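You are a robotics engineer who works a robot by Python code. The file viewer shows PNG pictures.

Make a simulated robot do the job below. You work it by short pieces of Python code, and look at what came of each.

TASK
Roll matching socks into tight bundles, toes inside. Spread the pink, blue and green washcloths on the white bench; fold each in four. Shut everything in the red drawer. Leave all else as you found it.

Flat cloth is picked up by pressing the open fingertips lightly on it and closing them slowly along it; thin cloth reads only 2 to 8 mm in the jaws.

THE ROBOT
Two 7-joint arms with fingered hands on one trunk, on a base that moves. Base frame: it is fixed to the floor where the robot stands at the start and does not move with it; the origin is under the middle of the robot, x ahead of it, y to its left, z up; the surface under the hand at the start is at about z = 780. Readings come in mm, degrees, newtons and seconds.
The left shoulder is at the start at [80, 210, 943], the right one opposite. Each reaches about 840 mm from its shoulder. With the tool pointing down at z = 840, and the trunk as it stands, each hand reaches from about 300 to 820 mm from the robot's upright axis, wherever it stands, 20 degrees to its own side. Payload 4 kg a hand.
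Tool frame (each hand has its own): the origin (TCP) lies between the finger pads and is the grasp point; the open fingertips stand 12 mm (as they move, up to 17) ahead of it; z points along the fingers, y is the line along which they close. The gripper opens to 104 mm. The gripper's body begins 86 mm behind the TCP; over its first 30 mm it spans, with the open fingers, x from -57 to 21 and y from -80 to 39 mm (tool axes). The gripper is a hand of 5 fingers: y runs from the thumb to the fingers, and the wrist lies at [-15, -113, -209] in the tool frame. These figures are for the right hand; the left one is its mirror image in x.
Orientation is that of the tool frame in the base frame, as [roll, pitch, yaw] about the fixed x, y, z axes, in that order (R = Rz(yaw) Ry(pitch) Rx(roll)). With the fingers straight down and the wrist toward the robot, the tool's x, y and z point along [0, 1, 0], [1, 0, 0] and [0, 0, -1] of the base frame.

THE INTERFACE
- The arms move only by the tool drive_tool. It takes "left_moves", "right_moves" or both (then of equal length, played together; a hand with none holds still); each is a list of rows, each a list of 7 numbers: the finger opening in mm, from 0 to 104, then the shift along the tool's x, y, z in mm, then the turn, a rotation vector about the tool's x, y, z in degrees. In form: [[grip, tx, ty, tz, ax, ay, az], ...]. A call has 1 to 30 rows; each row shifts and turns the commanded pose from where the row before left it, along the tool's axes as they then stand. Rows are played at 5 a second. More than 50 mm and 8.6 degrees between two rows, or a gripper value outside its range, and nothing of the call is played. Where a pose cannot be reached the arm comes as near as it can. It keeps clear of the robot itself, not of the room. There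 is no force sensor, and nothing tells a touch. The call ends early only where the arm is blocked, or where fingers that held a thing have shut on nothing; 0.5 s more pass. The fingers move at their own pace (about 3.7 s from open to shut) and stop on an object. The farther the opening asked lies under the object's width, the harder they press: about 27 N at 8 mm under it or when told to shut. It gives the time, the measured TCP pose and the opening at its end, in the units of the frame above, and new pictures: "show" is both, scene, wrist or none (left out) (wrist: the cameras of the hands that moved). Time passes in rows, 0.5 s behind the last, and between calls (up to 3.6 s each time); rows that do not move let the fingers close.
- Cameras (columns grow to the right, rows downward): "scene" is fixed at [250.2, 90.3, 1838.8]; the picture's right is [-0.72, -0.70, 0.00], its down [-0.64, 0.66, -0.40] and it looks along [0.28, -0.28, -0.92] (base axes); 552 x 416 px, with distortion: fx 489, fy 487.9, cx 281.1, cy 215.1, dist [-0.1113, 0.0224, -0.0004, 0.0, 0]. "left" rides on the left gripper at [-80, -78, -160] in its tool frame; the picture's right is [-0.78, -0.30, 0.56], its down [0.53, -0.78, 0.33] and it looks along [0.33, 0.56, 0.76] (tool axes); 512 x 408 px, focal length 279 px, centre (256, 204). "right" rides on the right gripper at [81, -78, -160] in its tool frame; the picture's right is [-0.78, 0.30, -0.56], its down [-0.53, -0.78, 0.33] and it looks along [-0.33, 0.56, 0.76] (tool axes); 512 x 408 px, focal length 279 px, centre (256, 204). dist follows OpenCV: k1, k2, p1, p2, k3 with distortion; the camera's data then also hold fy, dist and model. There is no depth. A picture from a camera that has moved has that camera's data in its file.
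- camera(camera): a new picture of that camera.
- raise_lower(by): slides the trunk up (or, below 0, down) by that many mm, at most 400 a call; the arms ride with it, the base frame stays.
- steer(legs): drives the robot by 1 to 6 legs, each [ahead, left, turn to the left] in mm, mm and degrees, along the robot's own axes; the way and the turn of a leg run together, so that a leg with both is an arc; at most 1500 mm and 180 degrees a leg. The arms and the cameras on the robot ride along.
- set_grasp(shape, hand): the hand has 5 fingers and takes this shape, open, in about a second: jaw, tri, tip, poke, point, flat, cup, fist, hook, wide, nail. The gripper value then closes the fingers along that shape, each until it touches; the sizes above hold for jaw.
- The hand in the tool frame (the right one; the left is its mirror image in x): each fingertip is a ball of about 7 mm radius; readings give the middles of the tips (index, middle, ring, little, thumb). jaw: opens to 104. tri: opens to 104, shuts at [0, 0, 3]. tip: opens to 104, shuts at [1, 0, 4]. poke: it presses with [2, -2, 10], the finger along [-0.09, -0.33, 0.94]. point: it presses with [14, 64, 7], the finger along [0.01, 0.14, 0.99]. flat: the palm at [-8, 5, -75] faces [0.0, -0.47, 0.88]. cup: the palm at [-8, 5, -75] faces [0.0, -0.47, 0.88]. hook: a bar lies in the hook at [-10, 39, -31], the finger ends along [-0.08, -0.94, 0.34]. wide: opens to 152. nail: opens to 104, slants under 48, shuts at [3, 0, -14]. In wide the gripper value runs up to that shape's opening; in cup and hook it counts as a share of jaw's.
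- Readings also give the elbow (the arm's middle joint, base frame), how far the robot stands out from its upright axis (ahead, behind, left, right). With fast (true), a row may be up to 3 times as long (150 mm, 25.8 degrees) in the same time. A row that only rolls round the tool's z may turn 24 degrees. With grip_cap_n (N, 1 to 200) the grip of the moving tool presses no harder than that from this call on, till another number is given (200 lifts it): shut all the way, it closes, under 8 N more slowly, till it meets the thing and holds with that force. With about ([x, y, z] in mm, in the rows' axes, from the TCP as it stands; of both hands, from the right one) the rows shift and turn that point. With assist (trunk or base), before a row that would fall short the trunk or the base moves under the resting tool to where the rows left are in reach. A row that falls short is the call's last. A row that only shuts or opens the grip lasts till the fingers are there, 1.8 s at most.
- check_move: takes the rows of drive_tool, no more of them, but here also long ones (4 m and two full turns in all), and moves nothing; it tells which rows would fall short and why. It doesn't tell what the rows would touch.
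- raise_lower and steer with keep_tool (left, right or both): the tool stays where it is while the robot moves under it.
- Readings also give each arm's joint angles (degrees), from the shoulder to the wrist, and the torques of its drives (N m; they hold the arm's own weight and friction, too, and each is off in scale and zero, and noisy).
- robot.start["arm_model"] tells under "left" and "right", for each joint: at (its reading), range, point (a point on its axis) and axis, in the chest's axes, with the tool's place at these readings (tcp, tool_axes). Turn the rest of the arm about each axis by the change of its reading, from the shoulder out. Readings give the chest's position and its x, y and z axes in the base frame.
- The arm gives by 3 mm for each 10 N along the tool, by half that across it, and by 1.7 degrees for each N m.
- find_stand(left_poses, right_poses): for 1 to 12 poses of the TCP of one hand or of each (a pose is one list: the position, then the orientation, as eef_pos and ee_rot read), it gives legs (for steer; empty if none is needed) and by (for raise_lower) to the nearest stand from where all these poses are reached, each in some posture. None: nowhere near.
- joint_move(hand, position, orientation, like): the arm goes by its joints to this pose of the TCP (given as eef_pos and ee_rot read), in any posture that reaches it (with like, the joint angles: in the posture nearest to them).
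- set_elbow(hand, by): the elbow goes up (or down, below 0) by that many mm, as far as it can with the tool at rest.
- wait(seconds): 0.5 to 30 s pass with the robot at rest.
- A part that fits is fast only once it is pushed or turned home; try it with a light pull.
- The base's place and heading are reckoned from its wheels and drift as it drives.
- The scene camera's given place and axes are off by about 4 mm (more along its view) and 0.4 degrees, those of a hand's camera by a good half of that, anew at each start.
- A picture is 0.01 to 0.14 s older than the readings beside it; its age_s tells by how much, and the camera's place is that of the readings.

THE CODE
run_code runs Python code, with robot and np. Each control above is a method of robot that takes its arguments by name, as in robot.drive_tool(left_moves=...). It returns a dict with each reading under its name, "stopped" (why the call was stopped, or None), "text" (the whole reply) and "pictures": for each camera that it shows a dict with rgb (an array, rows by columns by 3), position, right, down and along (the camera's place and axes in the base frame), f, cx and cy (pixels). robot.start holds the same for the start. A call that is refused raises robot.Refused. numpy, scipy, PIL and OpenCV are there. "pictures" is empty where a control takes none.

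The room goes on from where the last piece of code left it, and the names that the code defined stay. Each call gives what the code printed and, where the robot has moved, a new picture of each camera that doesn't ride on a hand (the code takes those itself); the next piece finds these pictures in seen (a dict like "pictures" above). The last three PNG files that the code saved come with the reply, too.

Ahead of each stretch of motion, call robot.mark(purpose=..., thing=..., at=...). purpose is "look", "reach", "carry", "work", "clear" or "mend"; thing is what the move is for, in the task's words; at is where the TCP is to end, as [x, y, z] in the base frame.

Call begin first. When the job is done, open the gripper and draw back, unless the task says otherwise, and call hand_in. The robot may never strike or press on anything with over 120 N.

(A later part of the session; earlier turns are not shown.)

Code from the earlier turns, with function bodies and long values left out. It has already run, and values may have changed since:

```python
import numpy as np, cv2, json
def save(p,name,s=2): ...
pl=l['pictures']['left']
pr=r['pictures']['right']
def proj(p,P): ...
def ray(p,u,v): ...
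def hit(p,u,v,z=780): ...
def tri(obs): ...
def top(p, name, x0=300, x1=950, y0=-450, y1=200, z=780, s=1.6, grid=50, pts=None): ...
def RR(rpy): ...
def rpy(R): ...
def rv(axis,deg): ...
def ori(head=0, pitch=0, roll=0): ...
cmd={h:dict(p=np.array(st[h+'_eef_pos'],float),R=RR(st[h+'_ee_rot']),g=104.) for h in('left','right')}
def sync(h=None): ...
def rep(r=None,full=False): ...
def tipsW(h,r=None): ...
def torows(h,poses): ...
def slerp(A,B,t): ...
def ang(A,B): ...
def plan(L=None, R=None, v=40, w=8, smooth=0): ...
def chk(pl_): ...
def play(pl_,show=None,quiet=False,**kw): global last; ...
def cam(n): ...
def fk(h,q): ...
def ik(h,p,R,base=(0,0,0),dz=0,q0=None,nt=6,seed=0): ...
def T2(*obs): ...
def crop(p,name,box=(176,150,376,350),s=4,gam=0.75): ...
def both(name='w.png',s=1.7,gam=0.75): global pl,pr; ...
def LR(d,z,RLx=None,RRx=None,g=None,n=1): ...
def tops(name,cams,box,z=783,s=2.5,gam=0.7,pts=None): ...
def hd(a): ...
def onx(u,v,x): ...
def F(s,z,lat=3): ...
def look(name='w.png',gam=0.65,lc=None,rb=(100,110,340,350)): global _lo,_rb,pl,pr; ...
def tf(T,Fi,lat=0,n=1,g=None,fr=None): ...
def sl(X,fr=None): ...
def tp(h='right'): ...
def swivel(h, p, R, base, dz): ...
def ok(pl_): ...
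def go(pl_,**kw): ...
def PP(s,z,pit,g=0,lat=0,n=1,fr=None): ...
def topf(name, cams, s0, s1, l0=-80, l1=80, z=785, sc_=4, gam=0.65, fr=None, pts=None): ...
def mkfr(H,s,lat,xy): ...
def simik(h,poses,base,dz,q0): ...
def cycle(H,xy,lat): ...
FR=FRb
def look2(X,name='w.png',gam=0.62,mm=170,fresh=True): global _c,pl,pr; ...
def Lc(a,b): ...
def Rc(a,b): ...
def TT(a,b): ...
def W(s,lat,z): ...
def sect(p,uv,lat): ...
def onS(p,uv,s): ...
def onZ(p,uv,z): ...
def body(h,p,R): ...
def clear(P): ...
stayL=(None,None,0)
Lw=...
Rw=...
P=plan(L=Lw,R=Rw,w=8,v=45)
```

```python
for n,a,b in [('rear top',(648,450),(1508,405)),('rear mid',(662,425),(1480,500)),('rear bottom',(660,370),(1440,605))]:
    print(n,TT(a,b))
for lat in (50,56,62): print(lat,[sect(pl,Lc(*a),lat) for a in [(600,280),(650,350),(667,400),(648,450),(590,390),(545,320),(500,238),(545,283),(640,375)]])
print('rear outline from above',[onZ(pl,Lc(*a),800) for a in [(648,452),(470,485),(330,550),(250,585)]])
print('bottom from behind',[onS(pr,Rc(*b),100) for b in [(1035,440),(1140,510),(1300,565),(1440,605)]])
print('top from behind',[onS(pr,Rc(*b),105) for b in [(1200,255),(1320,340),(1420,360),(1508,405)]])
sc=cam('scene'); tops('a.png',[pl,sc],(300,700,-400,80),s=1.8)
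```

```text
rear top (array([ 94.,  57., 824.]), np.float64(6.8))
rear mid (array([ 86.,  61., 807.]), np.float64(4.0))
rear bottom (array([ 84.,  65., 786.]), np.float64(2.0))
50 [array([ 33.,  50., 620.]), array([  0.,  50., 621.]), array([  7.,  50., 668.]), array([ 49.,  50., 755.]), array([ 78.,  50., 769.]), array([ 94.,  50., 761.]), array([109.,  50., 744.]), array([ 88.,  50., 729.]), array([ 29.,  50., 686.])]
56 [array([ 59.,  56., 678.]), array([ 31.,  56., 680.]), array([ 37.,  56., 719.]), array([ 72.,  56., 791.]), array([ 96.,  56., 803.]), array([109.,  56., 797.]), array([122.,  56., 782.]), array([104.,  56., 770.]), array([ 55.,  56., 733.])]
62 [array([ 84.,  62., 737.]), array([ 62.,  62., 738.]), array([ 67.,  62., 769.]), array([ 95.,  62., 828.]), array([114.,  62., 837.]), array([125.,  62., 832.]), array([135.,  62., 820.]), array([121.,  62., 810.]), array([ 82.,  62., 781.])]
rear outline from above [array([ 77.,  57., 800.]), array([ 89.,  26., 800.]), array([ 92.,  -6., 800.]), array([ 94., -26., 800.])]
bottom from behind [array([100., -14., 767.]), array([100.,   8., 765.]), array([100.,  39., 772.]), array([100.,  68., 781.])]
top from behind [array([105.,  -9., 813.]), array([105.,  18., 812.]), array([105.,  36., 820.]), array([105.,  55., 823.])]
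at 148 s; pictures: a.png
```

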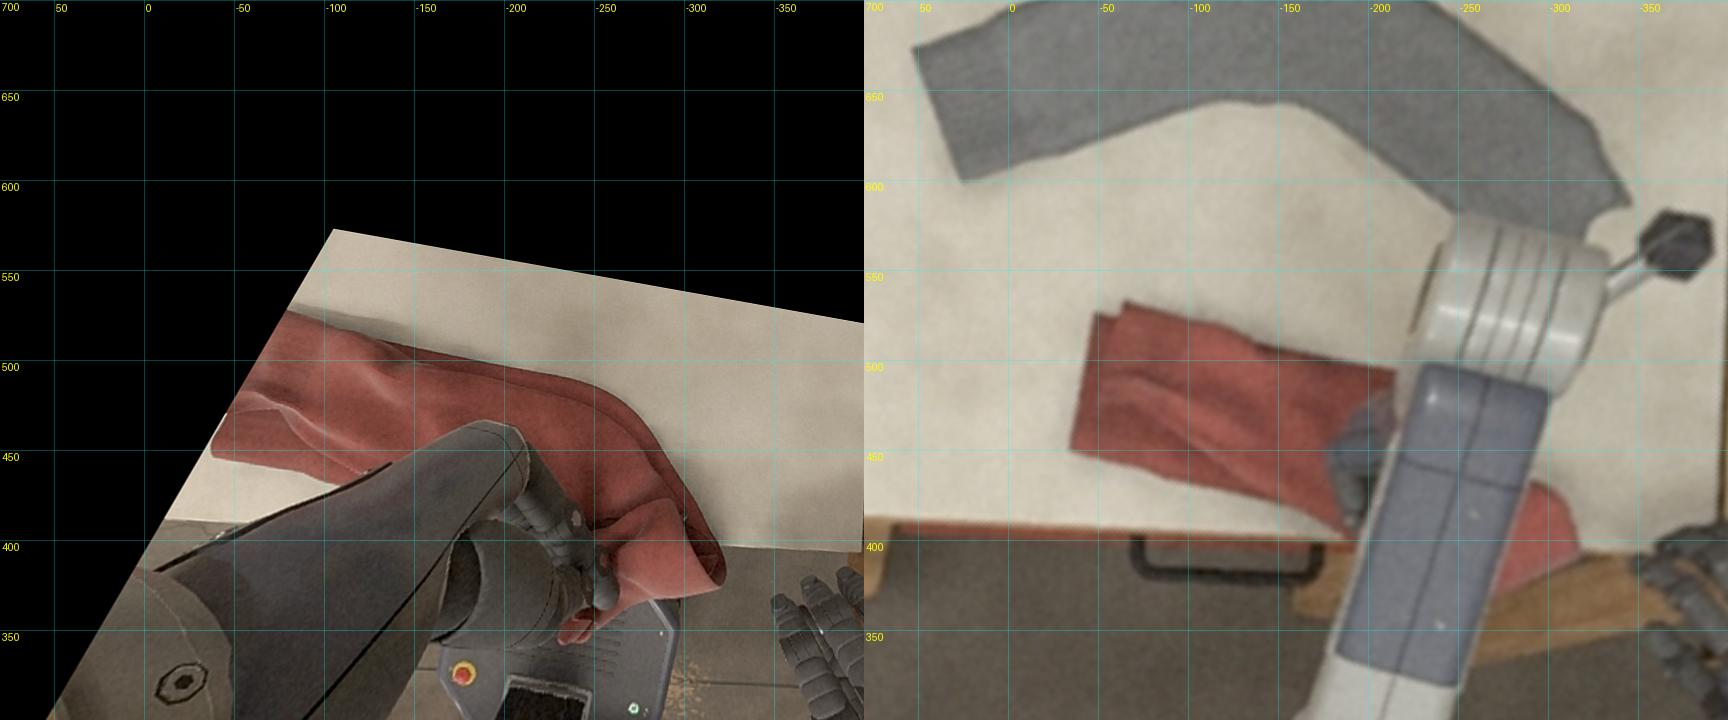

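```python
robot.mark(purpose='reach',thing='red socks, back of the roll',at=W(103,40,798).tolist())
Rw=[tf((55,760),(92,836),48,2),tf((92,763),(120,838),40,2),tf((94,774),(118,822),40,4)]
P=plan(R=Rw,w=8,v=30); print(len(P['right']),clear(P))
go(P,grip_cap_n=10); look2(W(105,30,800))
```

```text
9 [71, 54, 37, 23, 12, 13, 13, 13, 13]
  tips s,lat,z (idx,mid,ring,lit,th): [[117.5, 33.9, 823.8], [116.6, 51.2, 823.3], [113.4, 68.1, 822.5], [103.3, 83.3, 828.9], [90.3, 39.8, 764.2]] gap 49.2 err [ 0.4 -0.5  0.4] q [77, 18, -77, 98, 113, -38, -87] elb [-89.0, -382.0, 708.0] t 150.5
at 151 s; pictures: scene, w.png
```

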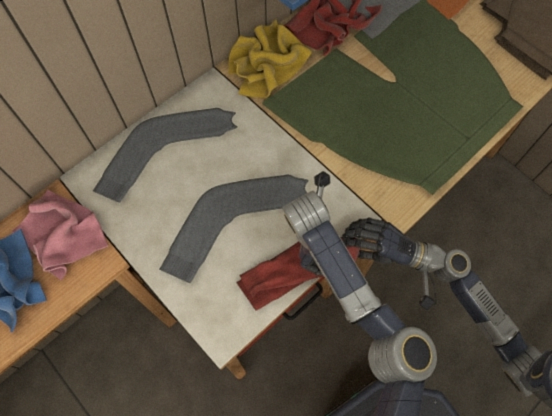

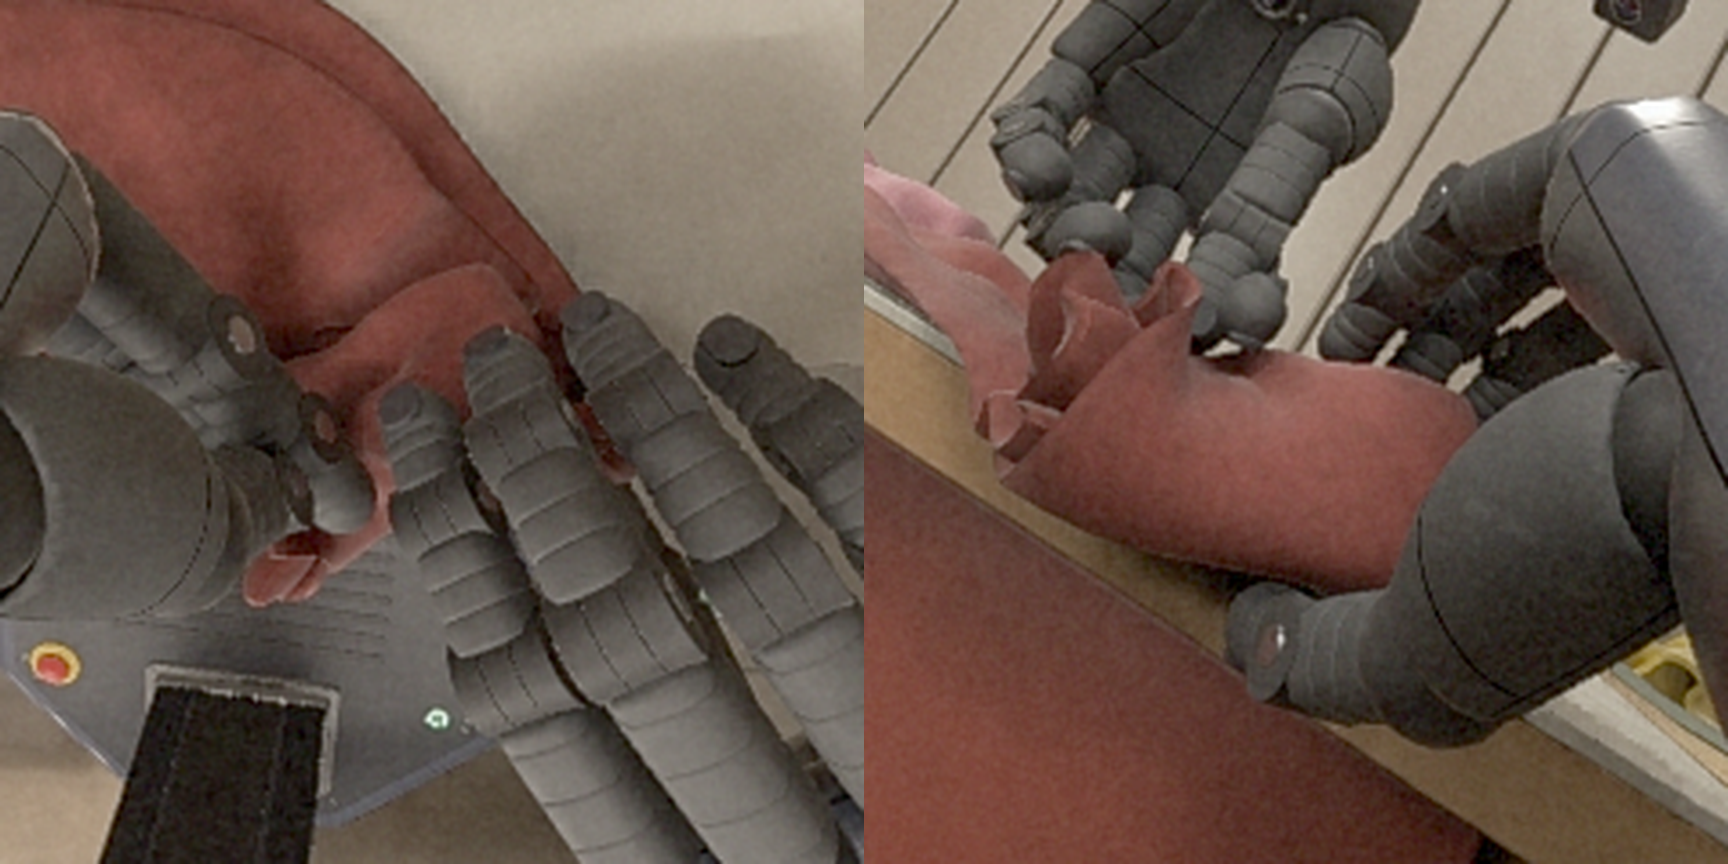

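```python
Rw=[tf((88,775),(114,824),39,1),tf((93,789),(113,816),39,3),tf((102,795),(111,806),39,3,g=0),(None,None,0,3)]
P=plan(R=Rw,w=8,v=30); print(len(P['right']),clear(P))
go(P); look2(W(105,30,800))
```

```text
10 [14, 13, 12, 12, 12, 11, 11, 11, 11, 11]
  tips s,lat,z (idx,mid,ring,lit,th): [[112.0, 33.0, 809.9], [113.5, 49.7, 811.0], [107.9, 67.6, 808.7], [100.7, 82.2, 818.4], [98.0, 38.7, 791.9]] gap 15.8 err [-0.  -0.1  0.4] q [76, 30, -83, 103, 101, -29, -66] elb [-87.0, -442.0, 734.0] t 153.7
at 154 s; pictures: scene, w.png
```

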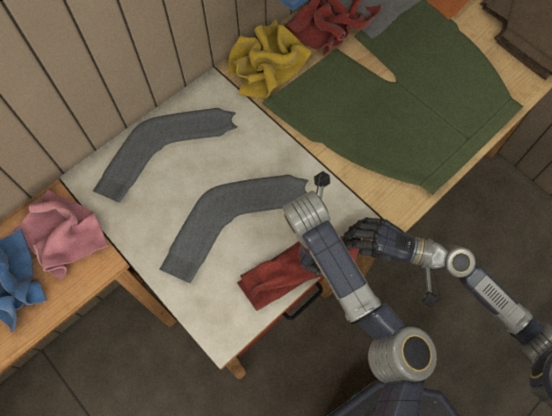

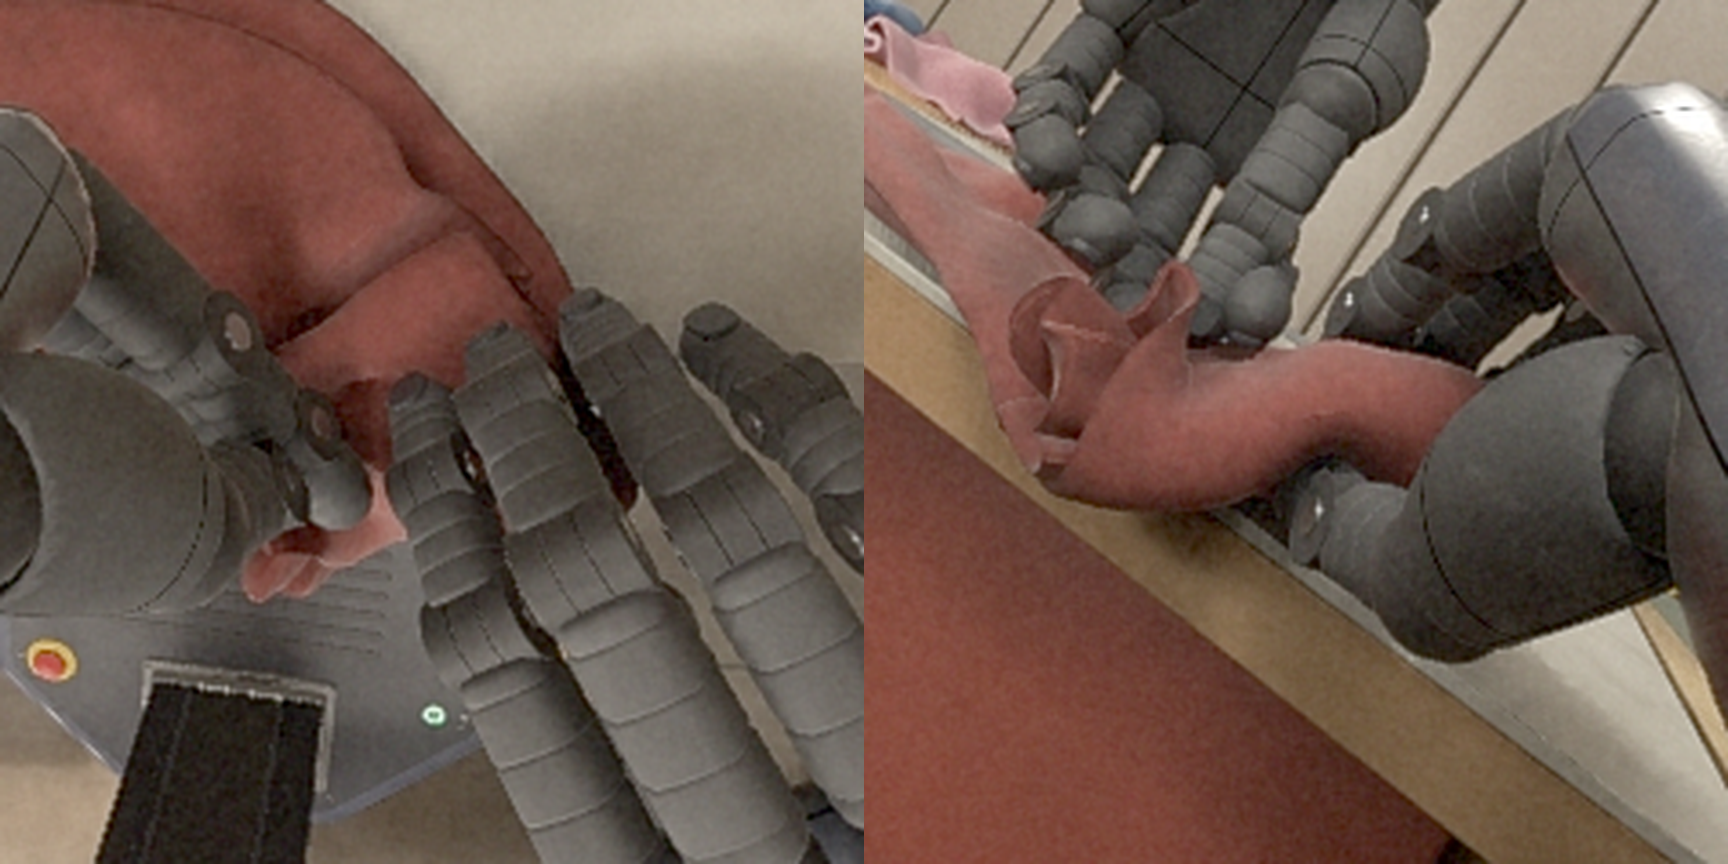

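```python
robot.mark(purpose='reach',thing='red socks, legs',at=[474,-115,792])
hR=PP(106,800,48,0,lat=39)
Lw=[PP(117,813,-46,14,lat=5,n=2),PP(135,832,-32,28,lat=-8),([450,-160,850],ori(26,-12),30),([474,-115,815],ori(22,2),30),([474,-115,792],None,30,2)]
Rw=[(None,None,0),(None,None,0),hR,hR,hR]
P=plan(L=Lw,R=Rw,w=8,v=35); print(len(P['right']),clear(P))
go(P,grip_cap_n=10); both()
sc=cam('scene'); tops('a.png',[pl,sc],(300,700,-400,80),s=1.8)
```

```text
11 [12, 14, 26, 35, 57, 76, 95, 103, 86, 77, 69]
  tips s,lat,z (idx,mid,ring,lit,th): [[277.6, -64.3, 790.9], [279.9, -81.5, 792.3], [282.9, -98.0, 795.2], [285.7, -111.3, 807.3], [234.1, -77.2, 792.0]] gap 28.3 err [-0.2  1.   3.3] q [-55, 62, 50, 81, -68, -84, 25] elb [101.0, -127.0, 844.0] t 156.7
  tips s,lat,z (idx,mid,ring,lit,th): [[115.5, 33.7, 805.8], [115.2, 50.2, 804.3], [108.4, 67.4, 803.8], [100.8, 82.1, 812.7], [100.7, 37.5, 792.7]] gap 7.9 err [-0.1 -0.4  0.7] q [72, 43, -87, 105, 88, -24, -43] elb [-72.0, -498.0, 774.0] t 156.7
at 157 s; pictures: scene, w.png, a.png
```

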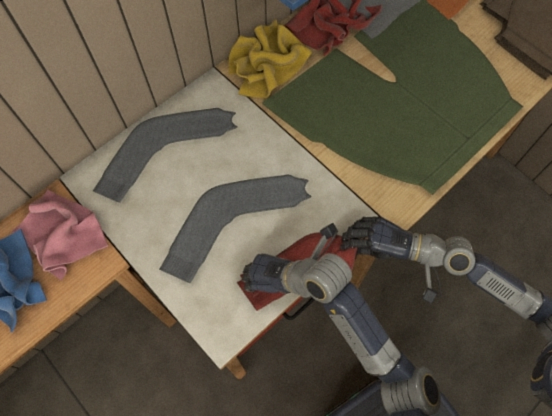

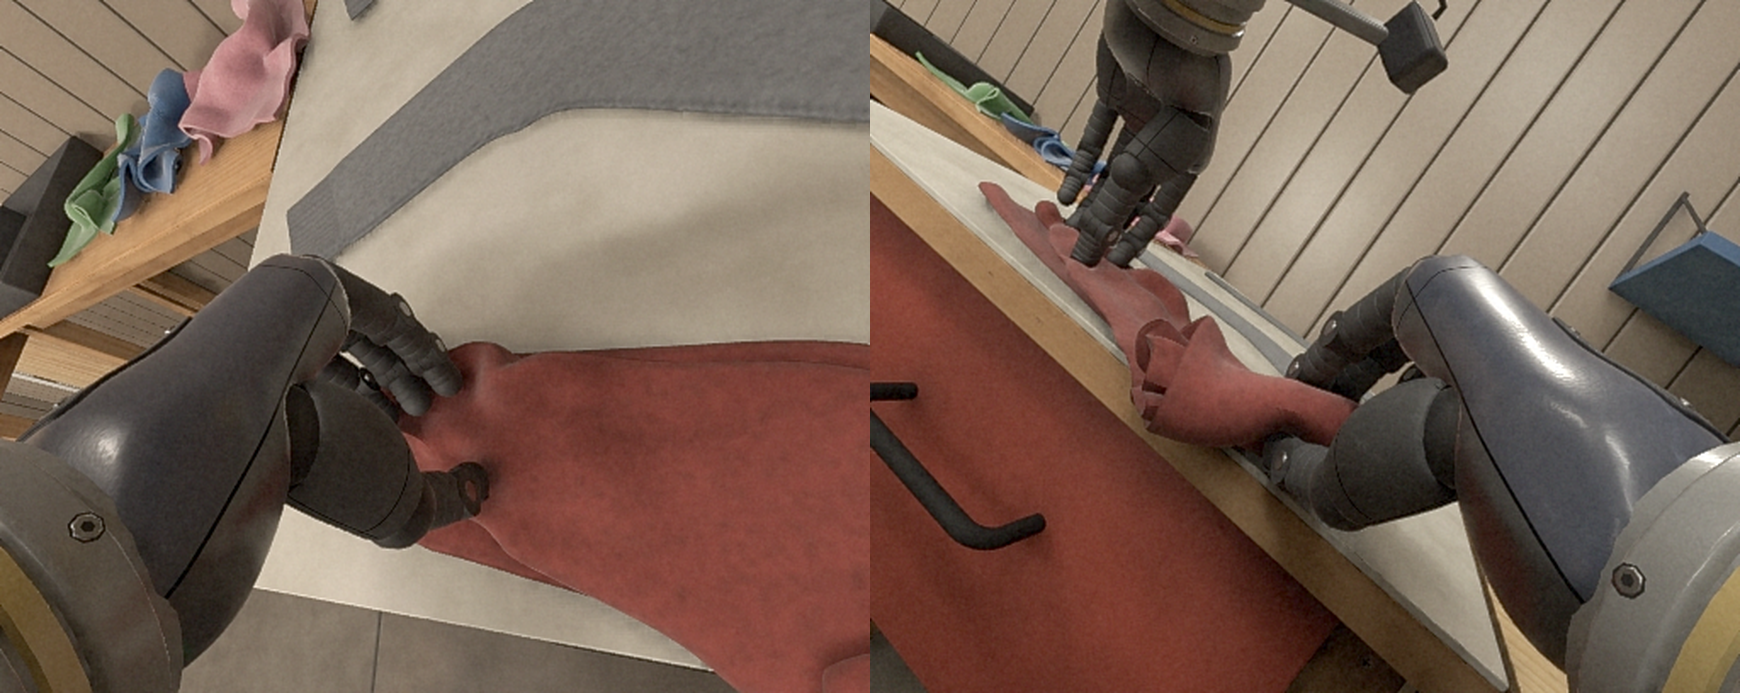

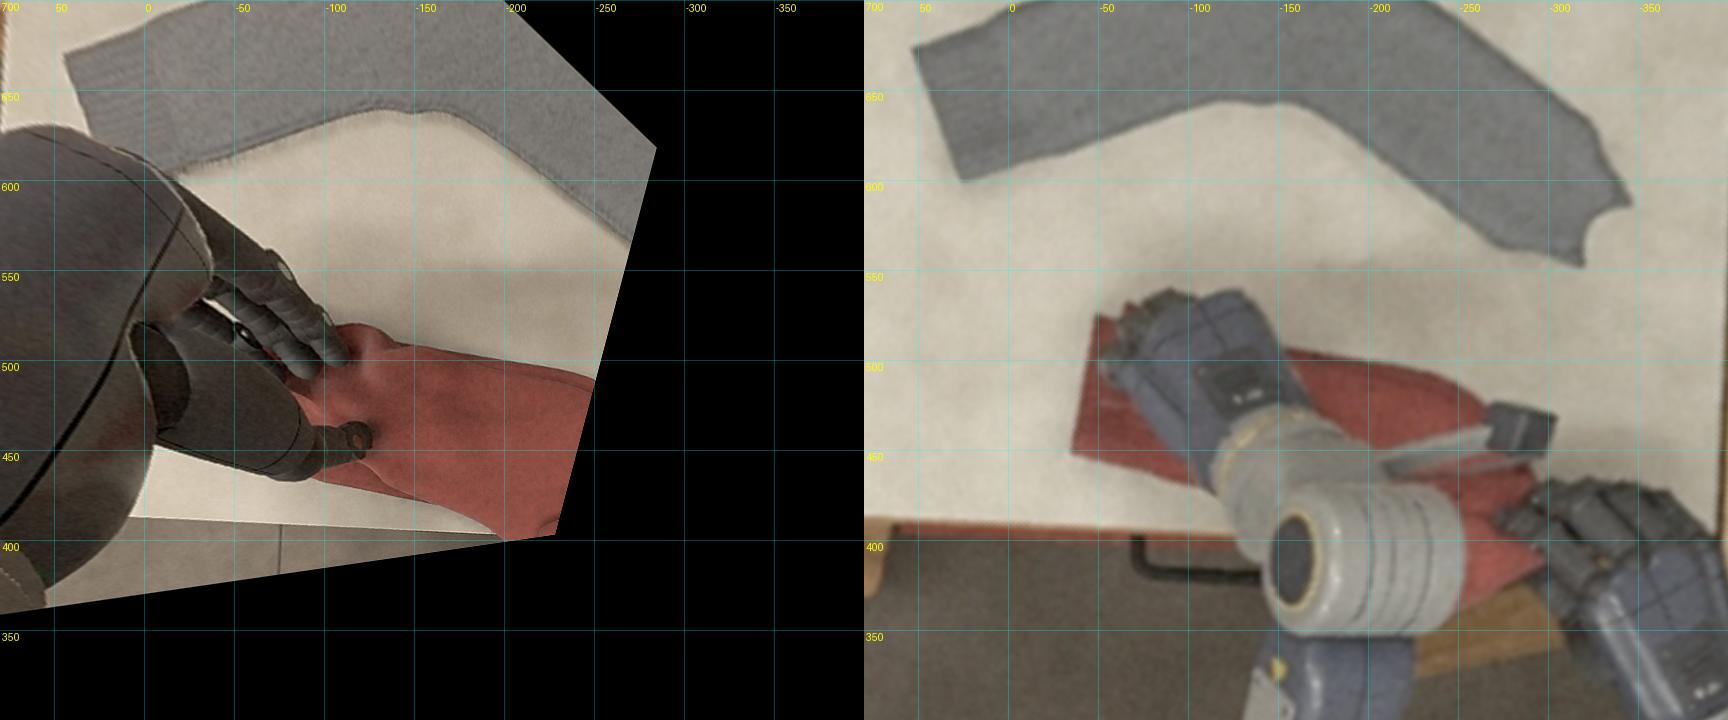

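```python
piv=np.array([402,-205,0.]); p0=cmd['left']['p'].copy(); p0[2]=792.5
Lw=[]
for a in np.linspace(0,-43,8)[1:]:
    Lw.append((piv+rv([0,0,1],a)@(p0-piv),ori(22+a,2),30))
P=plan(L=Lw,w=8,v=35); print(len(P['left']),clear(P))
robot.mark(purpose='work',thing='red socks, legs swung into line',at=Lw[-1][0].tolist())
go(P); both()
sc=cam('scene'); tops('a.png',[pl,sc],(300,700,-400,80),s=1.8)
```

```text
7 [67, 65, 63, 62, 60, 59, 58]
  tips s,lat,z (idx,mid,ring,lit,th): [[267.9, 32.5, 793.5], [279.9, 21.3, 792.5], [293.3, 11.3, 795.4], [304.3, 3.4, 807.6], [242.7, -5.4, 791.0]] gap 31.9 err [0.8 1.1 2.8] q [-47, 67, 52, 71, -42, -77, -15] elb [140.0, -122.0, 866.0] t 158.7
at 159 s; pictures: scene, w.png, a.png
```

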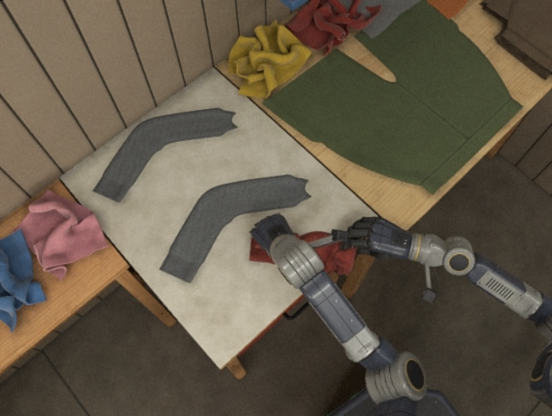

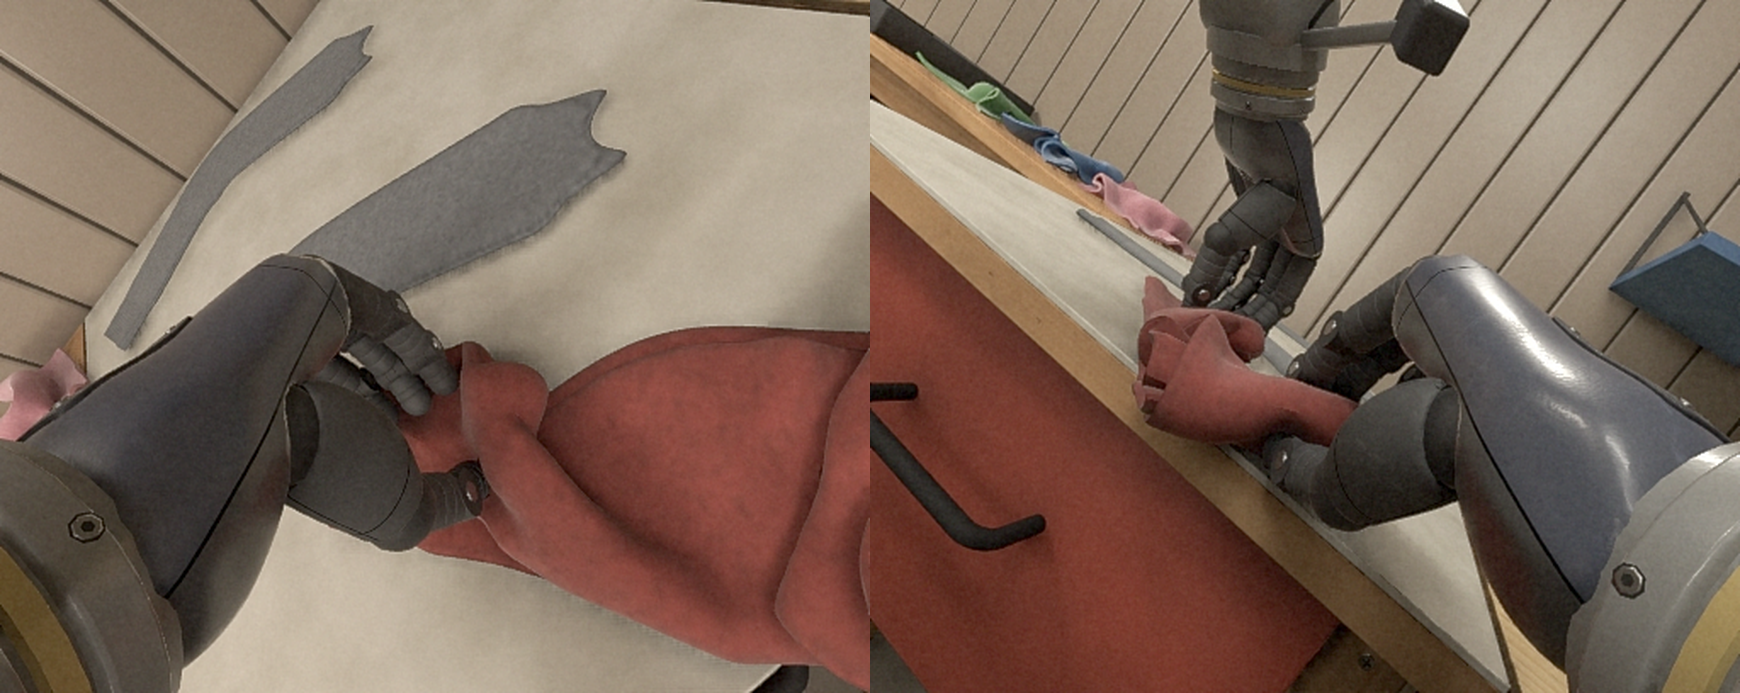

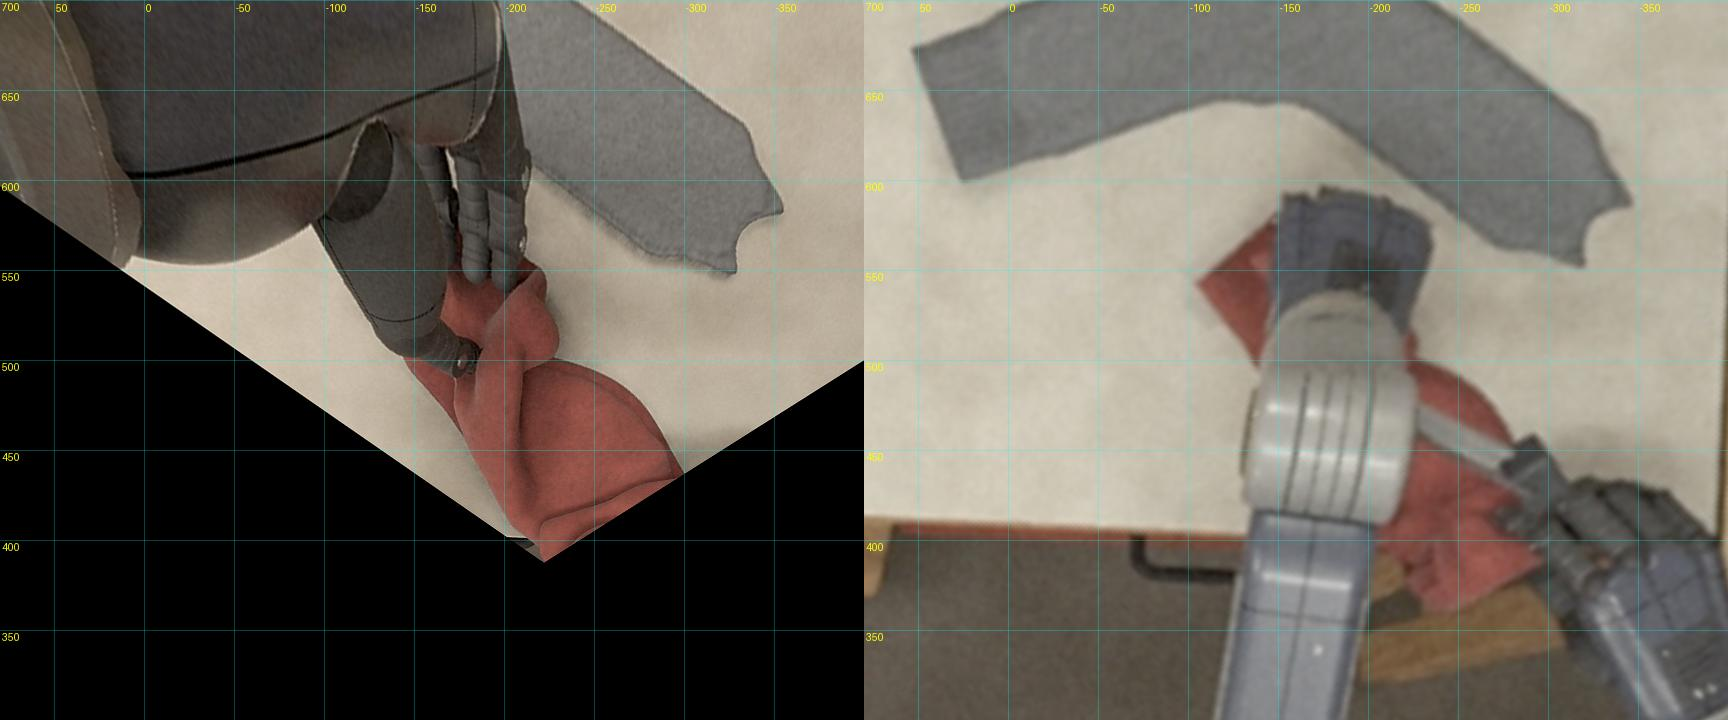

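```python
pL=cmd['left']['p'].copy()
Lw=[(pL+[0,0,35],None,32),PP(230,860,5,36,lat=-110),PP(160,860,15,42,lat=-190),PP(95,850,30,48,lat=-190),PP(60,830,42,52,lat=-140),PP(55,808,48,54,lat=-85),PP(62,798,50,54,lat=-45)]
Rw=[(None,None,0),PP(100,803,36,lat=37),PP(94,812,14,lat=35),PP(103,822,-8,lat=33),PP(122,826,-28,lat=32),PP(139,822,-42,lat=31),PP(150,815,-50,lat=31)]
P=plan(L=Lw,R=Rw,w=8,v=45); print(len(P['left']),clear(P))
robot.mark(purpose='work',thing='red socks, third turn of the roll',at=W(150,31,815).tolist())
go(P); look2(W(135,15,800))
```

```text
20 [88, 90, 92, 96, 100, 104, 108, 114, 103, 87, 52, 16, 29, 76, 99, 107, 114, 123, 117, 91]
  tips s,lat,z (idx,mid,ring,lit,th): [[87.6, -39.2, 822.0], [87.9, -56.7, 822.0], [84.6, -73.1, 823.8], [77.5, -87.7, 834.8], [42.3, -44.1, 770.7]] gap 53.2 err [0.5 0.2 0.6] q [-81, 43, 27, 64, -107, -99, 78] elb [-4.0, -73.0, 764.0] t 164.2
  tips s,lat,z (idx,mid,ring,lit,th): [[154.7, 24.1, 805.9], [153.2, 41.6, 808.3], [153.5, 58.6, 813.1], [163.6, 73.1, 819.3], [143.2, 28.8, 822.2]] gap 7.7 err [0.1 0.6 1.1] q [-12, 94, -89, 12, 86, -107, -18] elb [227.0, -311.0, 1016.0] t 164.2
at 164 s; pictures: scene, w.png
```

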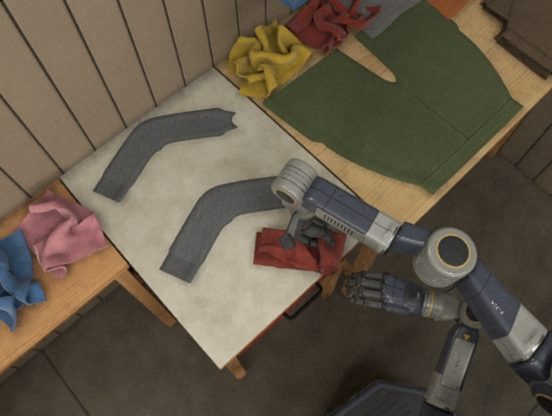

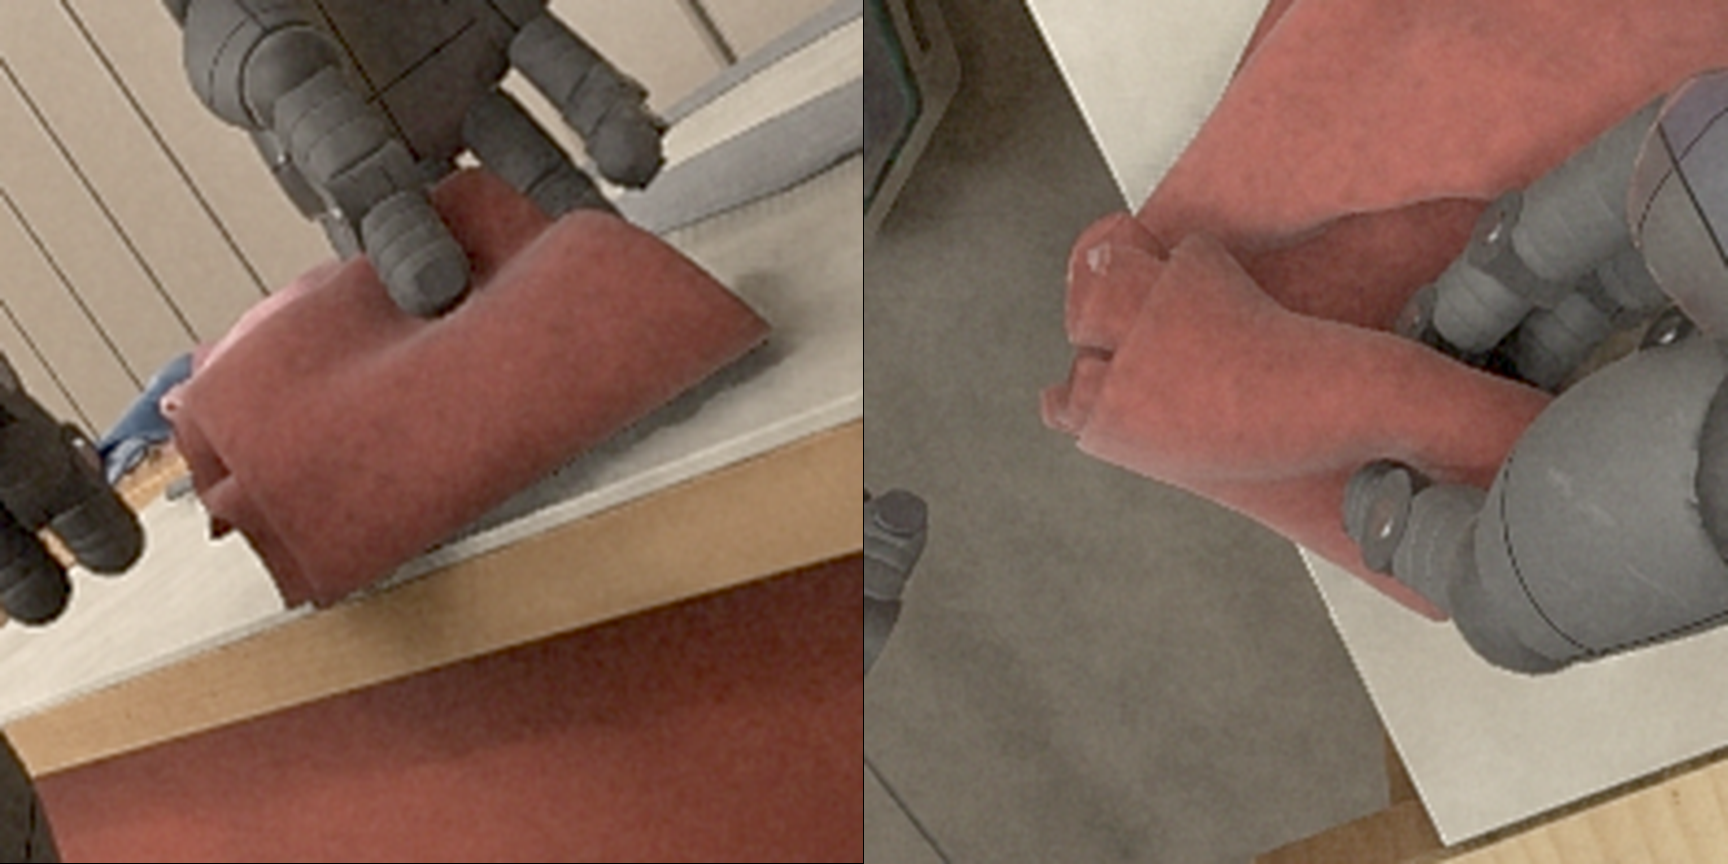

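```python
for n,a,b in [('near rear',(300,560),(1080,447)),('near front top',(178,398),(1195,237)),('far rear',(768,325),(1447,620))]:
    print(n,TT(a,b))
print('rear from above',[onZ(pr,Rc(*b),795) for b in [(1080,447),(1200,490),(1300,543),(1447,620)]])
print('front from above',[onZ(pr,Rc(*b),815) for b in [(1195,237),(1285,310),(1400,340),(1550,392)]])
print('bottom from behind',[onS(pl,Lc(*a),122) for a in [(315,607),(450,540),(600,435),(768,330)]])
print('top from behind',[onS(pl,Lc(*a),142) for a in [(178,398),(270,318),(350,258),(600,210)]])
sc=cam('scene'); topf('a.png',[pr,sc],70,380,l0=-100,l1=110,sc_=3)
```

```text
near rear (array([109., -17., 798.]), np.float64(1.7))
near front top (array([170., -30., 834.]), np.float64(1.8))
far rear (array([111.,  72., 791.]), np.float64(2.5))
rear from above [array([107., -17., 795.]), array([111.,   7., 795.]), array([112.,  32., 795.]), array([113.,  72., 795.])]
front from above [array([164., -27., 815.]), array([161.,  -7., 815.]), array([168.,  12., 815.]), array([176.,  41., 815.])]
bottom from behind [array([122., -22., 786.]), array([122.,   7., 784.]), array([122.,  40., 786.]), array([122.,  71., 787.])]
top from behind [array([142., -25., 835.]), array([142.,   1., 837.]), array([142.,  20., 838.]), array([142.,  62., 818.])]
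at 164 s; pictures: a.png
```

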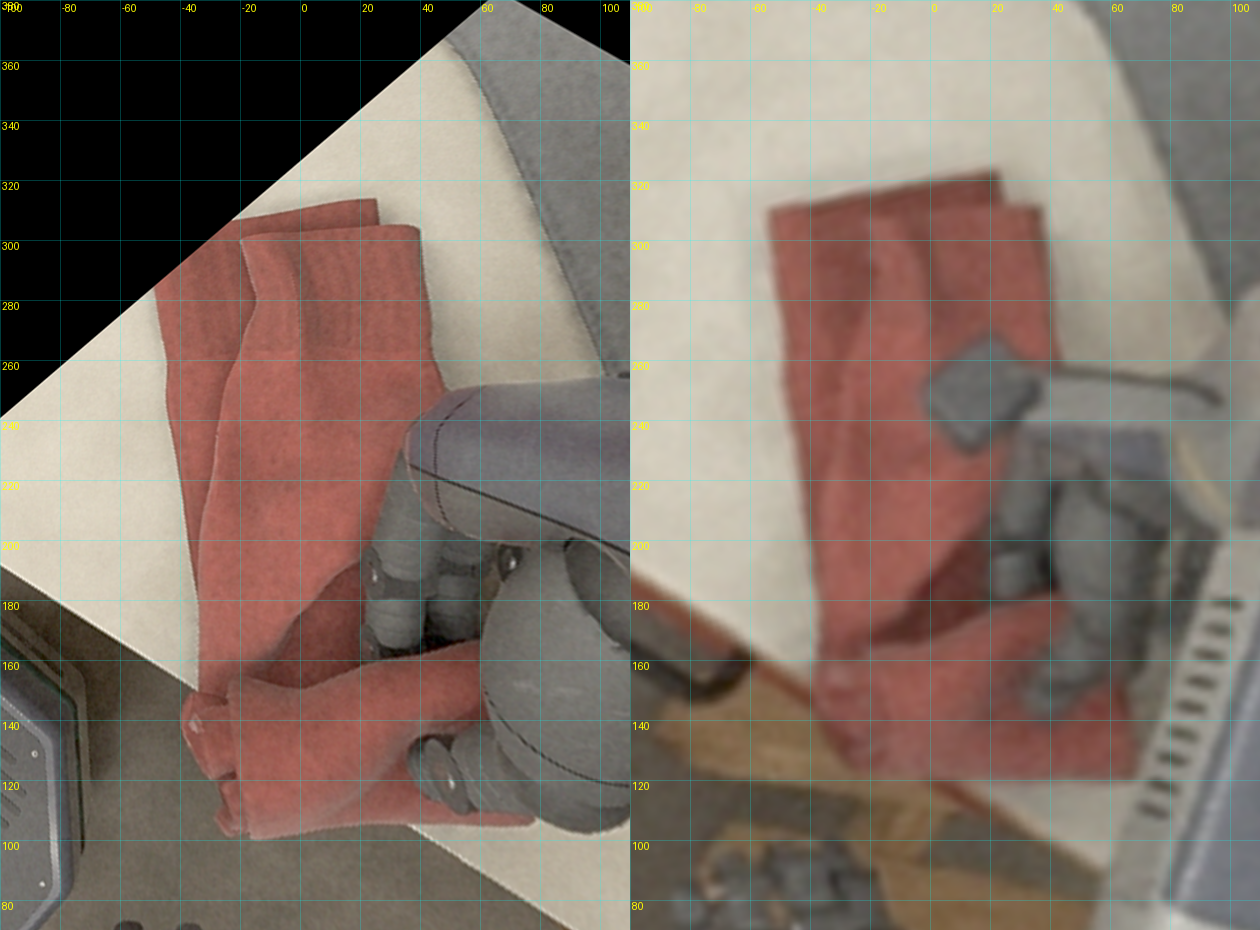

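```python
robot.mark(purpose='reach',thing='red socks, back of the roll',at=W(125,-2,804).tolist())
Lw=[tf((80,770),(108,838),-8,2),tf((110,774),(138,841),-2,2),tf((114,788),(135,824),-2,4),tf((121,796),(132,810),-2,3,g=0),(None,None,0,3)]
P=plan(L=Lw,w=8,v=30); print(len(P['left']),clear(P))
go(P,grip_cap_n=10); look2(W(135,10,805))
```

```text
15 [77, 62, 47, 33, 20, 20, 20, 20, 20, 19, 19, 19, 19, 19, 19]
  tips s,lat,z (idx,mid,ring,lit,th): [[135.9, 3.6, 810.4], [133.9, -12.7, 808.3], [124.8, -30.9, 805.8], [115.6, -45.6, 813.8], [121.3, -2.6, 792.4]] gap 0.0 err [0.2 0.9 1. ] q [-70, 47, 25, 52, -112, -92, 84] elb [35.0, -89.0, 778.0] t 167.8
at 168 s; pictures: scene, w.png
```

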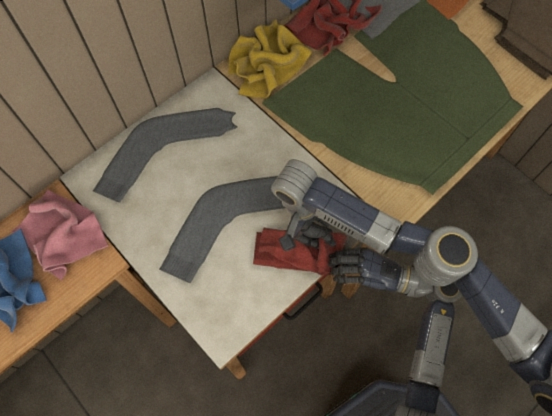

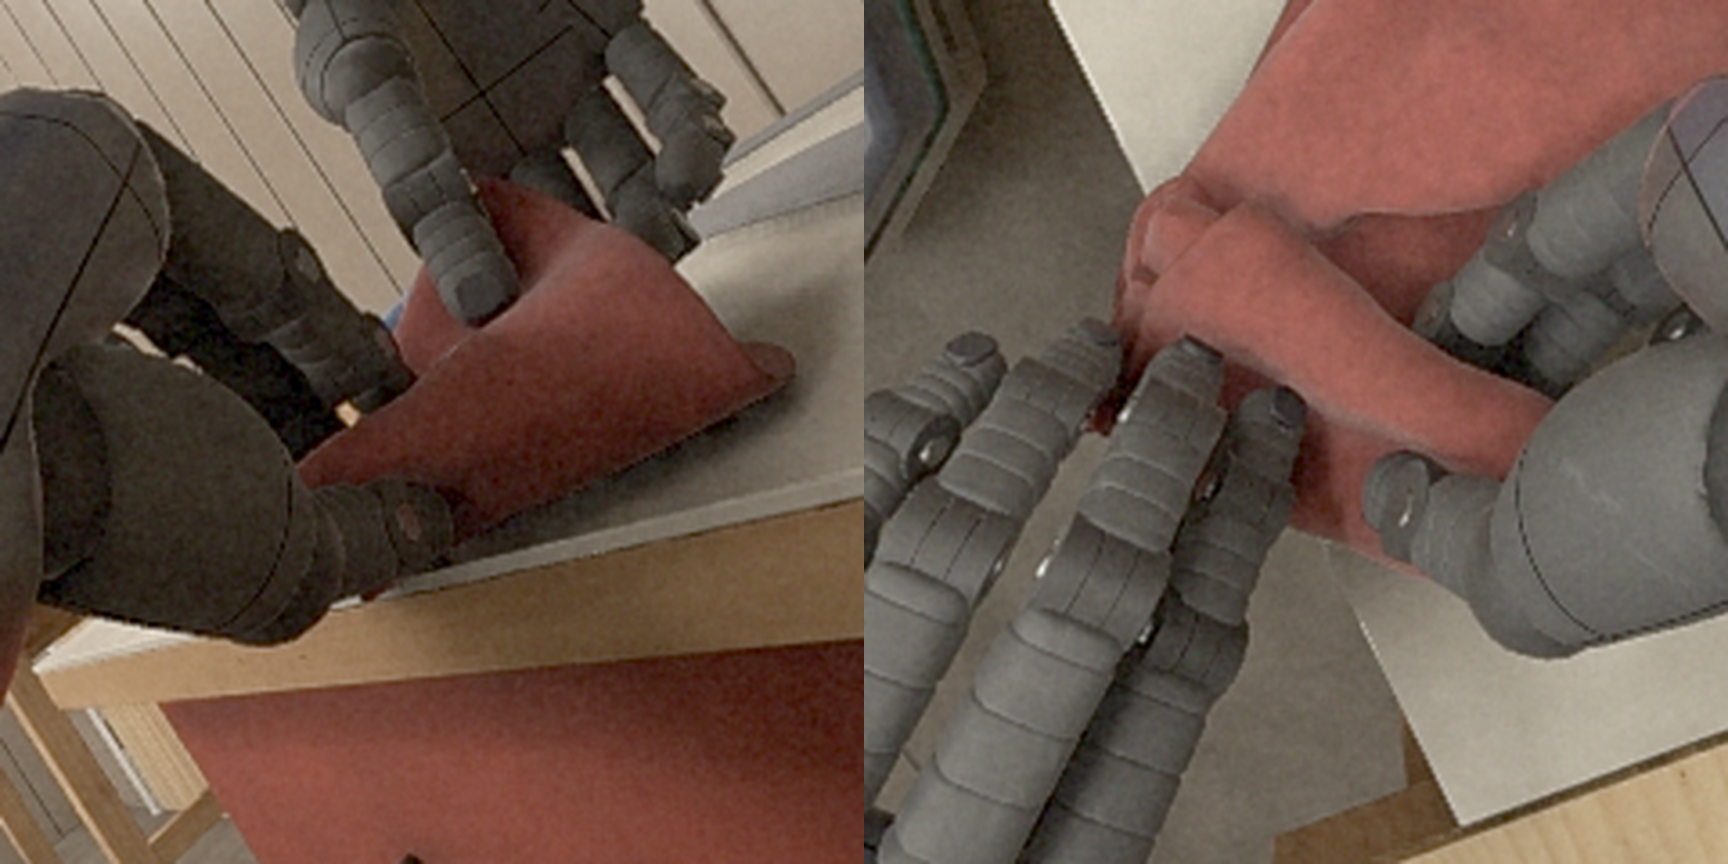

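```python
print(cmd); print(FR)
rep(full=True)
both()
```

```text
{'left': {'p': array([ 394.3, -242.4,  804.8]), 'R': array([[-0.5,  0.5,  0.7],
       [ 0.9,  0.3,  0.4],
       [ 0. ,  0.8, -0.6]]), 'g': 0.0}, 'right': {'p': array([ 433.5, -257.8,  815. ]), 'R': array([[-0.5,  0.6, -0.7],
       [ 0.9,  0.3, -0.4],
       [-0. , -0.8, -0.6]]), 'g': 0.0}}
{'H': 30.0, 'N': array([ 288.1, -306. ,    0. ])}
t 167.8 stopped None base [-110.0, -74.8, -11.8] chest [-104.9, -72.3, 994.9]
  left [ 394.5 -241.5  805.8] err [0.2 0.9 1. ] aerr [-0.3  0.1  0.3] gap 0.0 q [-70, 47, 25, 52, -112, -92, 84] elb [35.0, -89.0, 778.0]
    tips [[-6.3, 10.2, 7.0], [10.0, 7.4, 6.5], [28.3, 0.4, 0.4], [43.0, 2.0, -11.7], [0.0, -12.8, 4.9]] tau [-0.56, 12.55, -1.58, 5.25, -0.8, -0.07, -0.05]
  right [ 433.7 -257.6  814.8] err [ 0.2  0.2 -0.2] aerr [-0.1 -0.2  0.3] gap 7.4 q [-12, 94, -89, 14, 86, -106, -18] elb [227.0, -314.0, 1016.0]
    tips [[6.2, 9.8, 4.4], [-10.5, 7.2, 3.0], [-28.1, 4.1, -0.3], [-42.7, 5.7, -12.0], [2.2, -9.7, 2.1]] tau [0.07, 17.57, 0.81, 0.13, -0.21, -0.2, 0.01]
at 172 s; pictures: w.png
```

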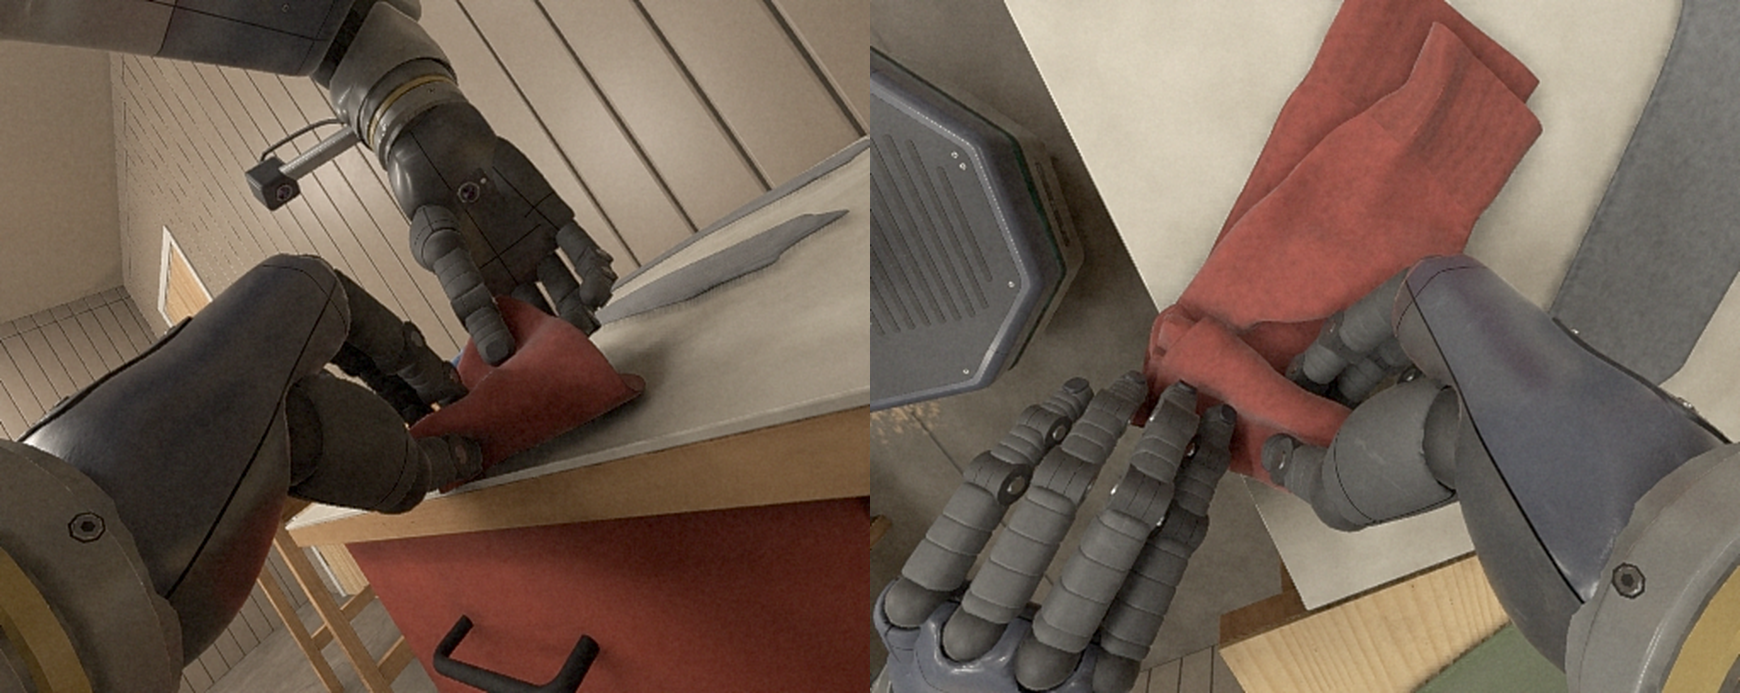

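```python
tp('left'); tp('right')
look2(W(135,10,805),mm=200)
sc=cam('scene')
topf('t.png',[pr,sc],60,340,-110,110,z=785,sc_=3)
```

```text
tips s,lat,z (idx,mid,ring,lit,th): [[135.9, 3.6, 810.4], [133.9, -12.7, 808.3], [124.8, -30.9, 805.8], [115.6, -45.6, 813.8], [121.3, -2.6, 792.4]] gap 0.0 err [0.2 0.9 1. ] q [-70, 47, 25, 52, -112, -92, 84] elb [35.0, -89.0, 778.0] t 167.8
  tips s,lat,z (idx,mid,ring,lit,th): [[153.2, 24.7, 804.4], [152.7, 41.4, 807.4], [153.3, 59.0, 812.0], [163.4, 73.5, 818.3], [142.4, 28.7, 820.9]] gap 7.4 err [ 0.2  0.2 -0.2] q [-12, 94, -89, 14, 86, -106, -18] elb [227.0, -314.0, 1016.0] t 167.8
at 176 s; pictures: w.png, t.png
```

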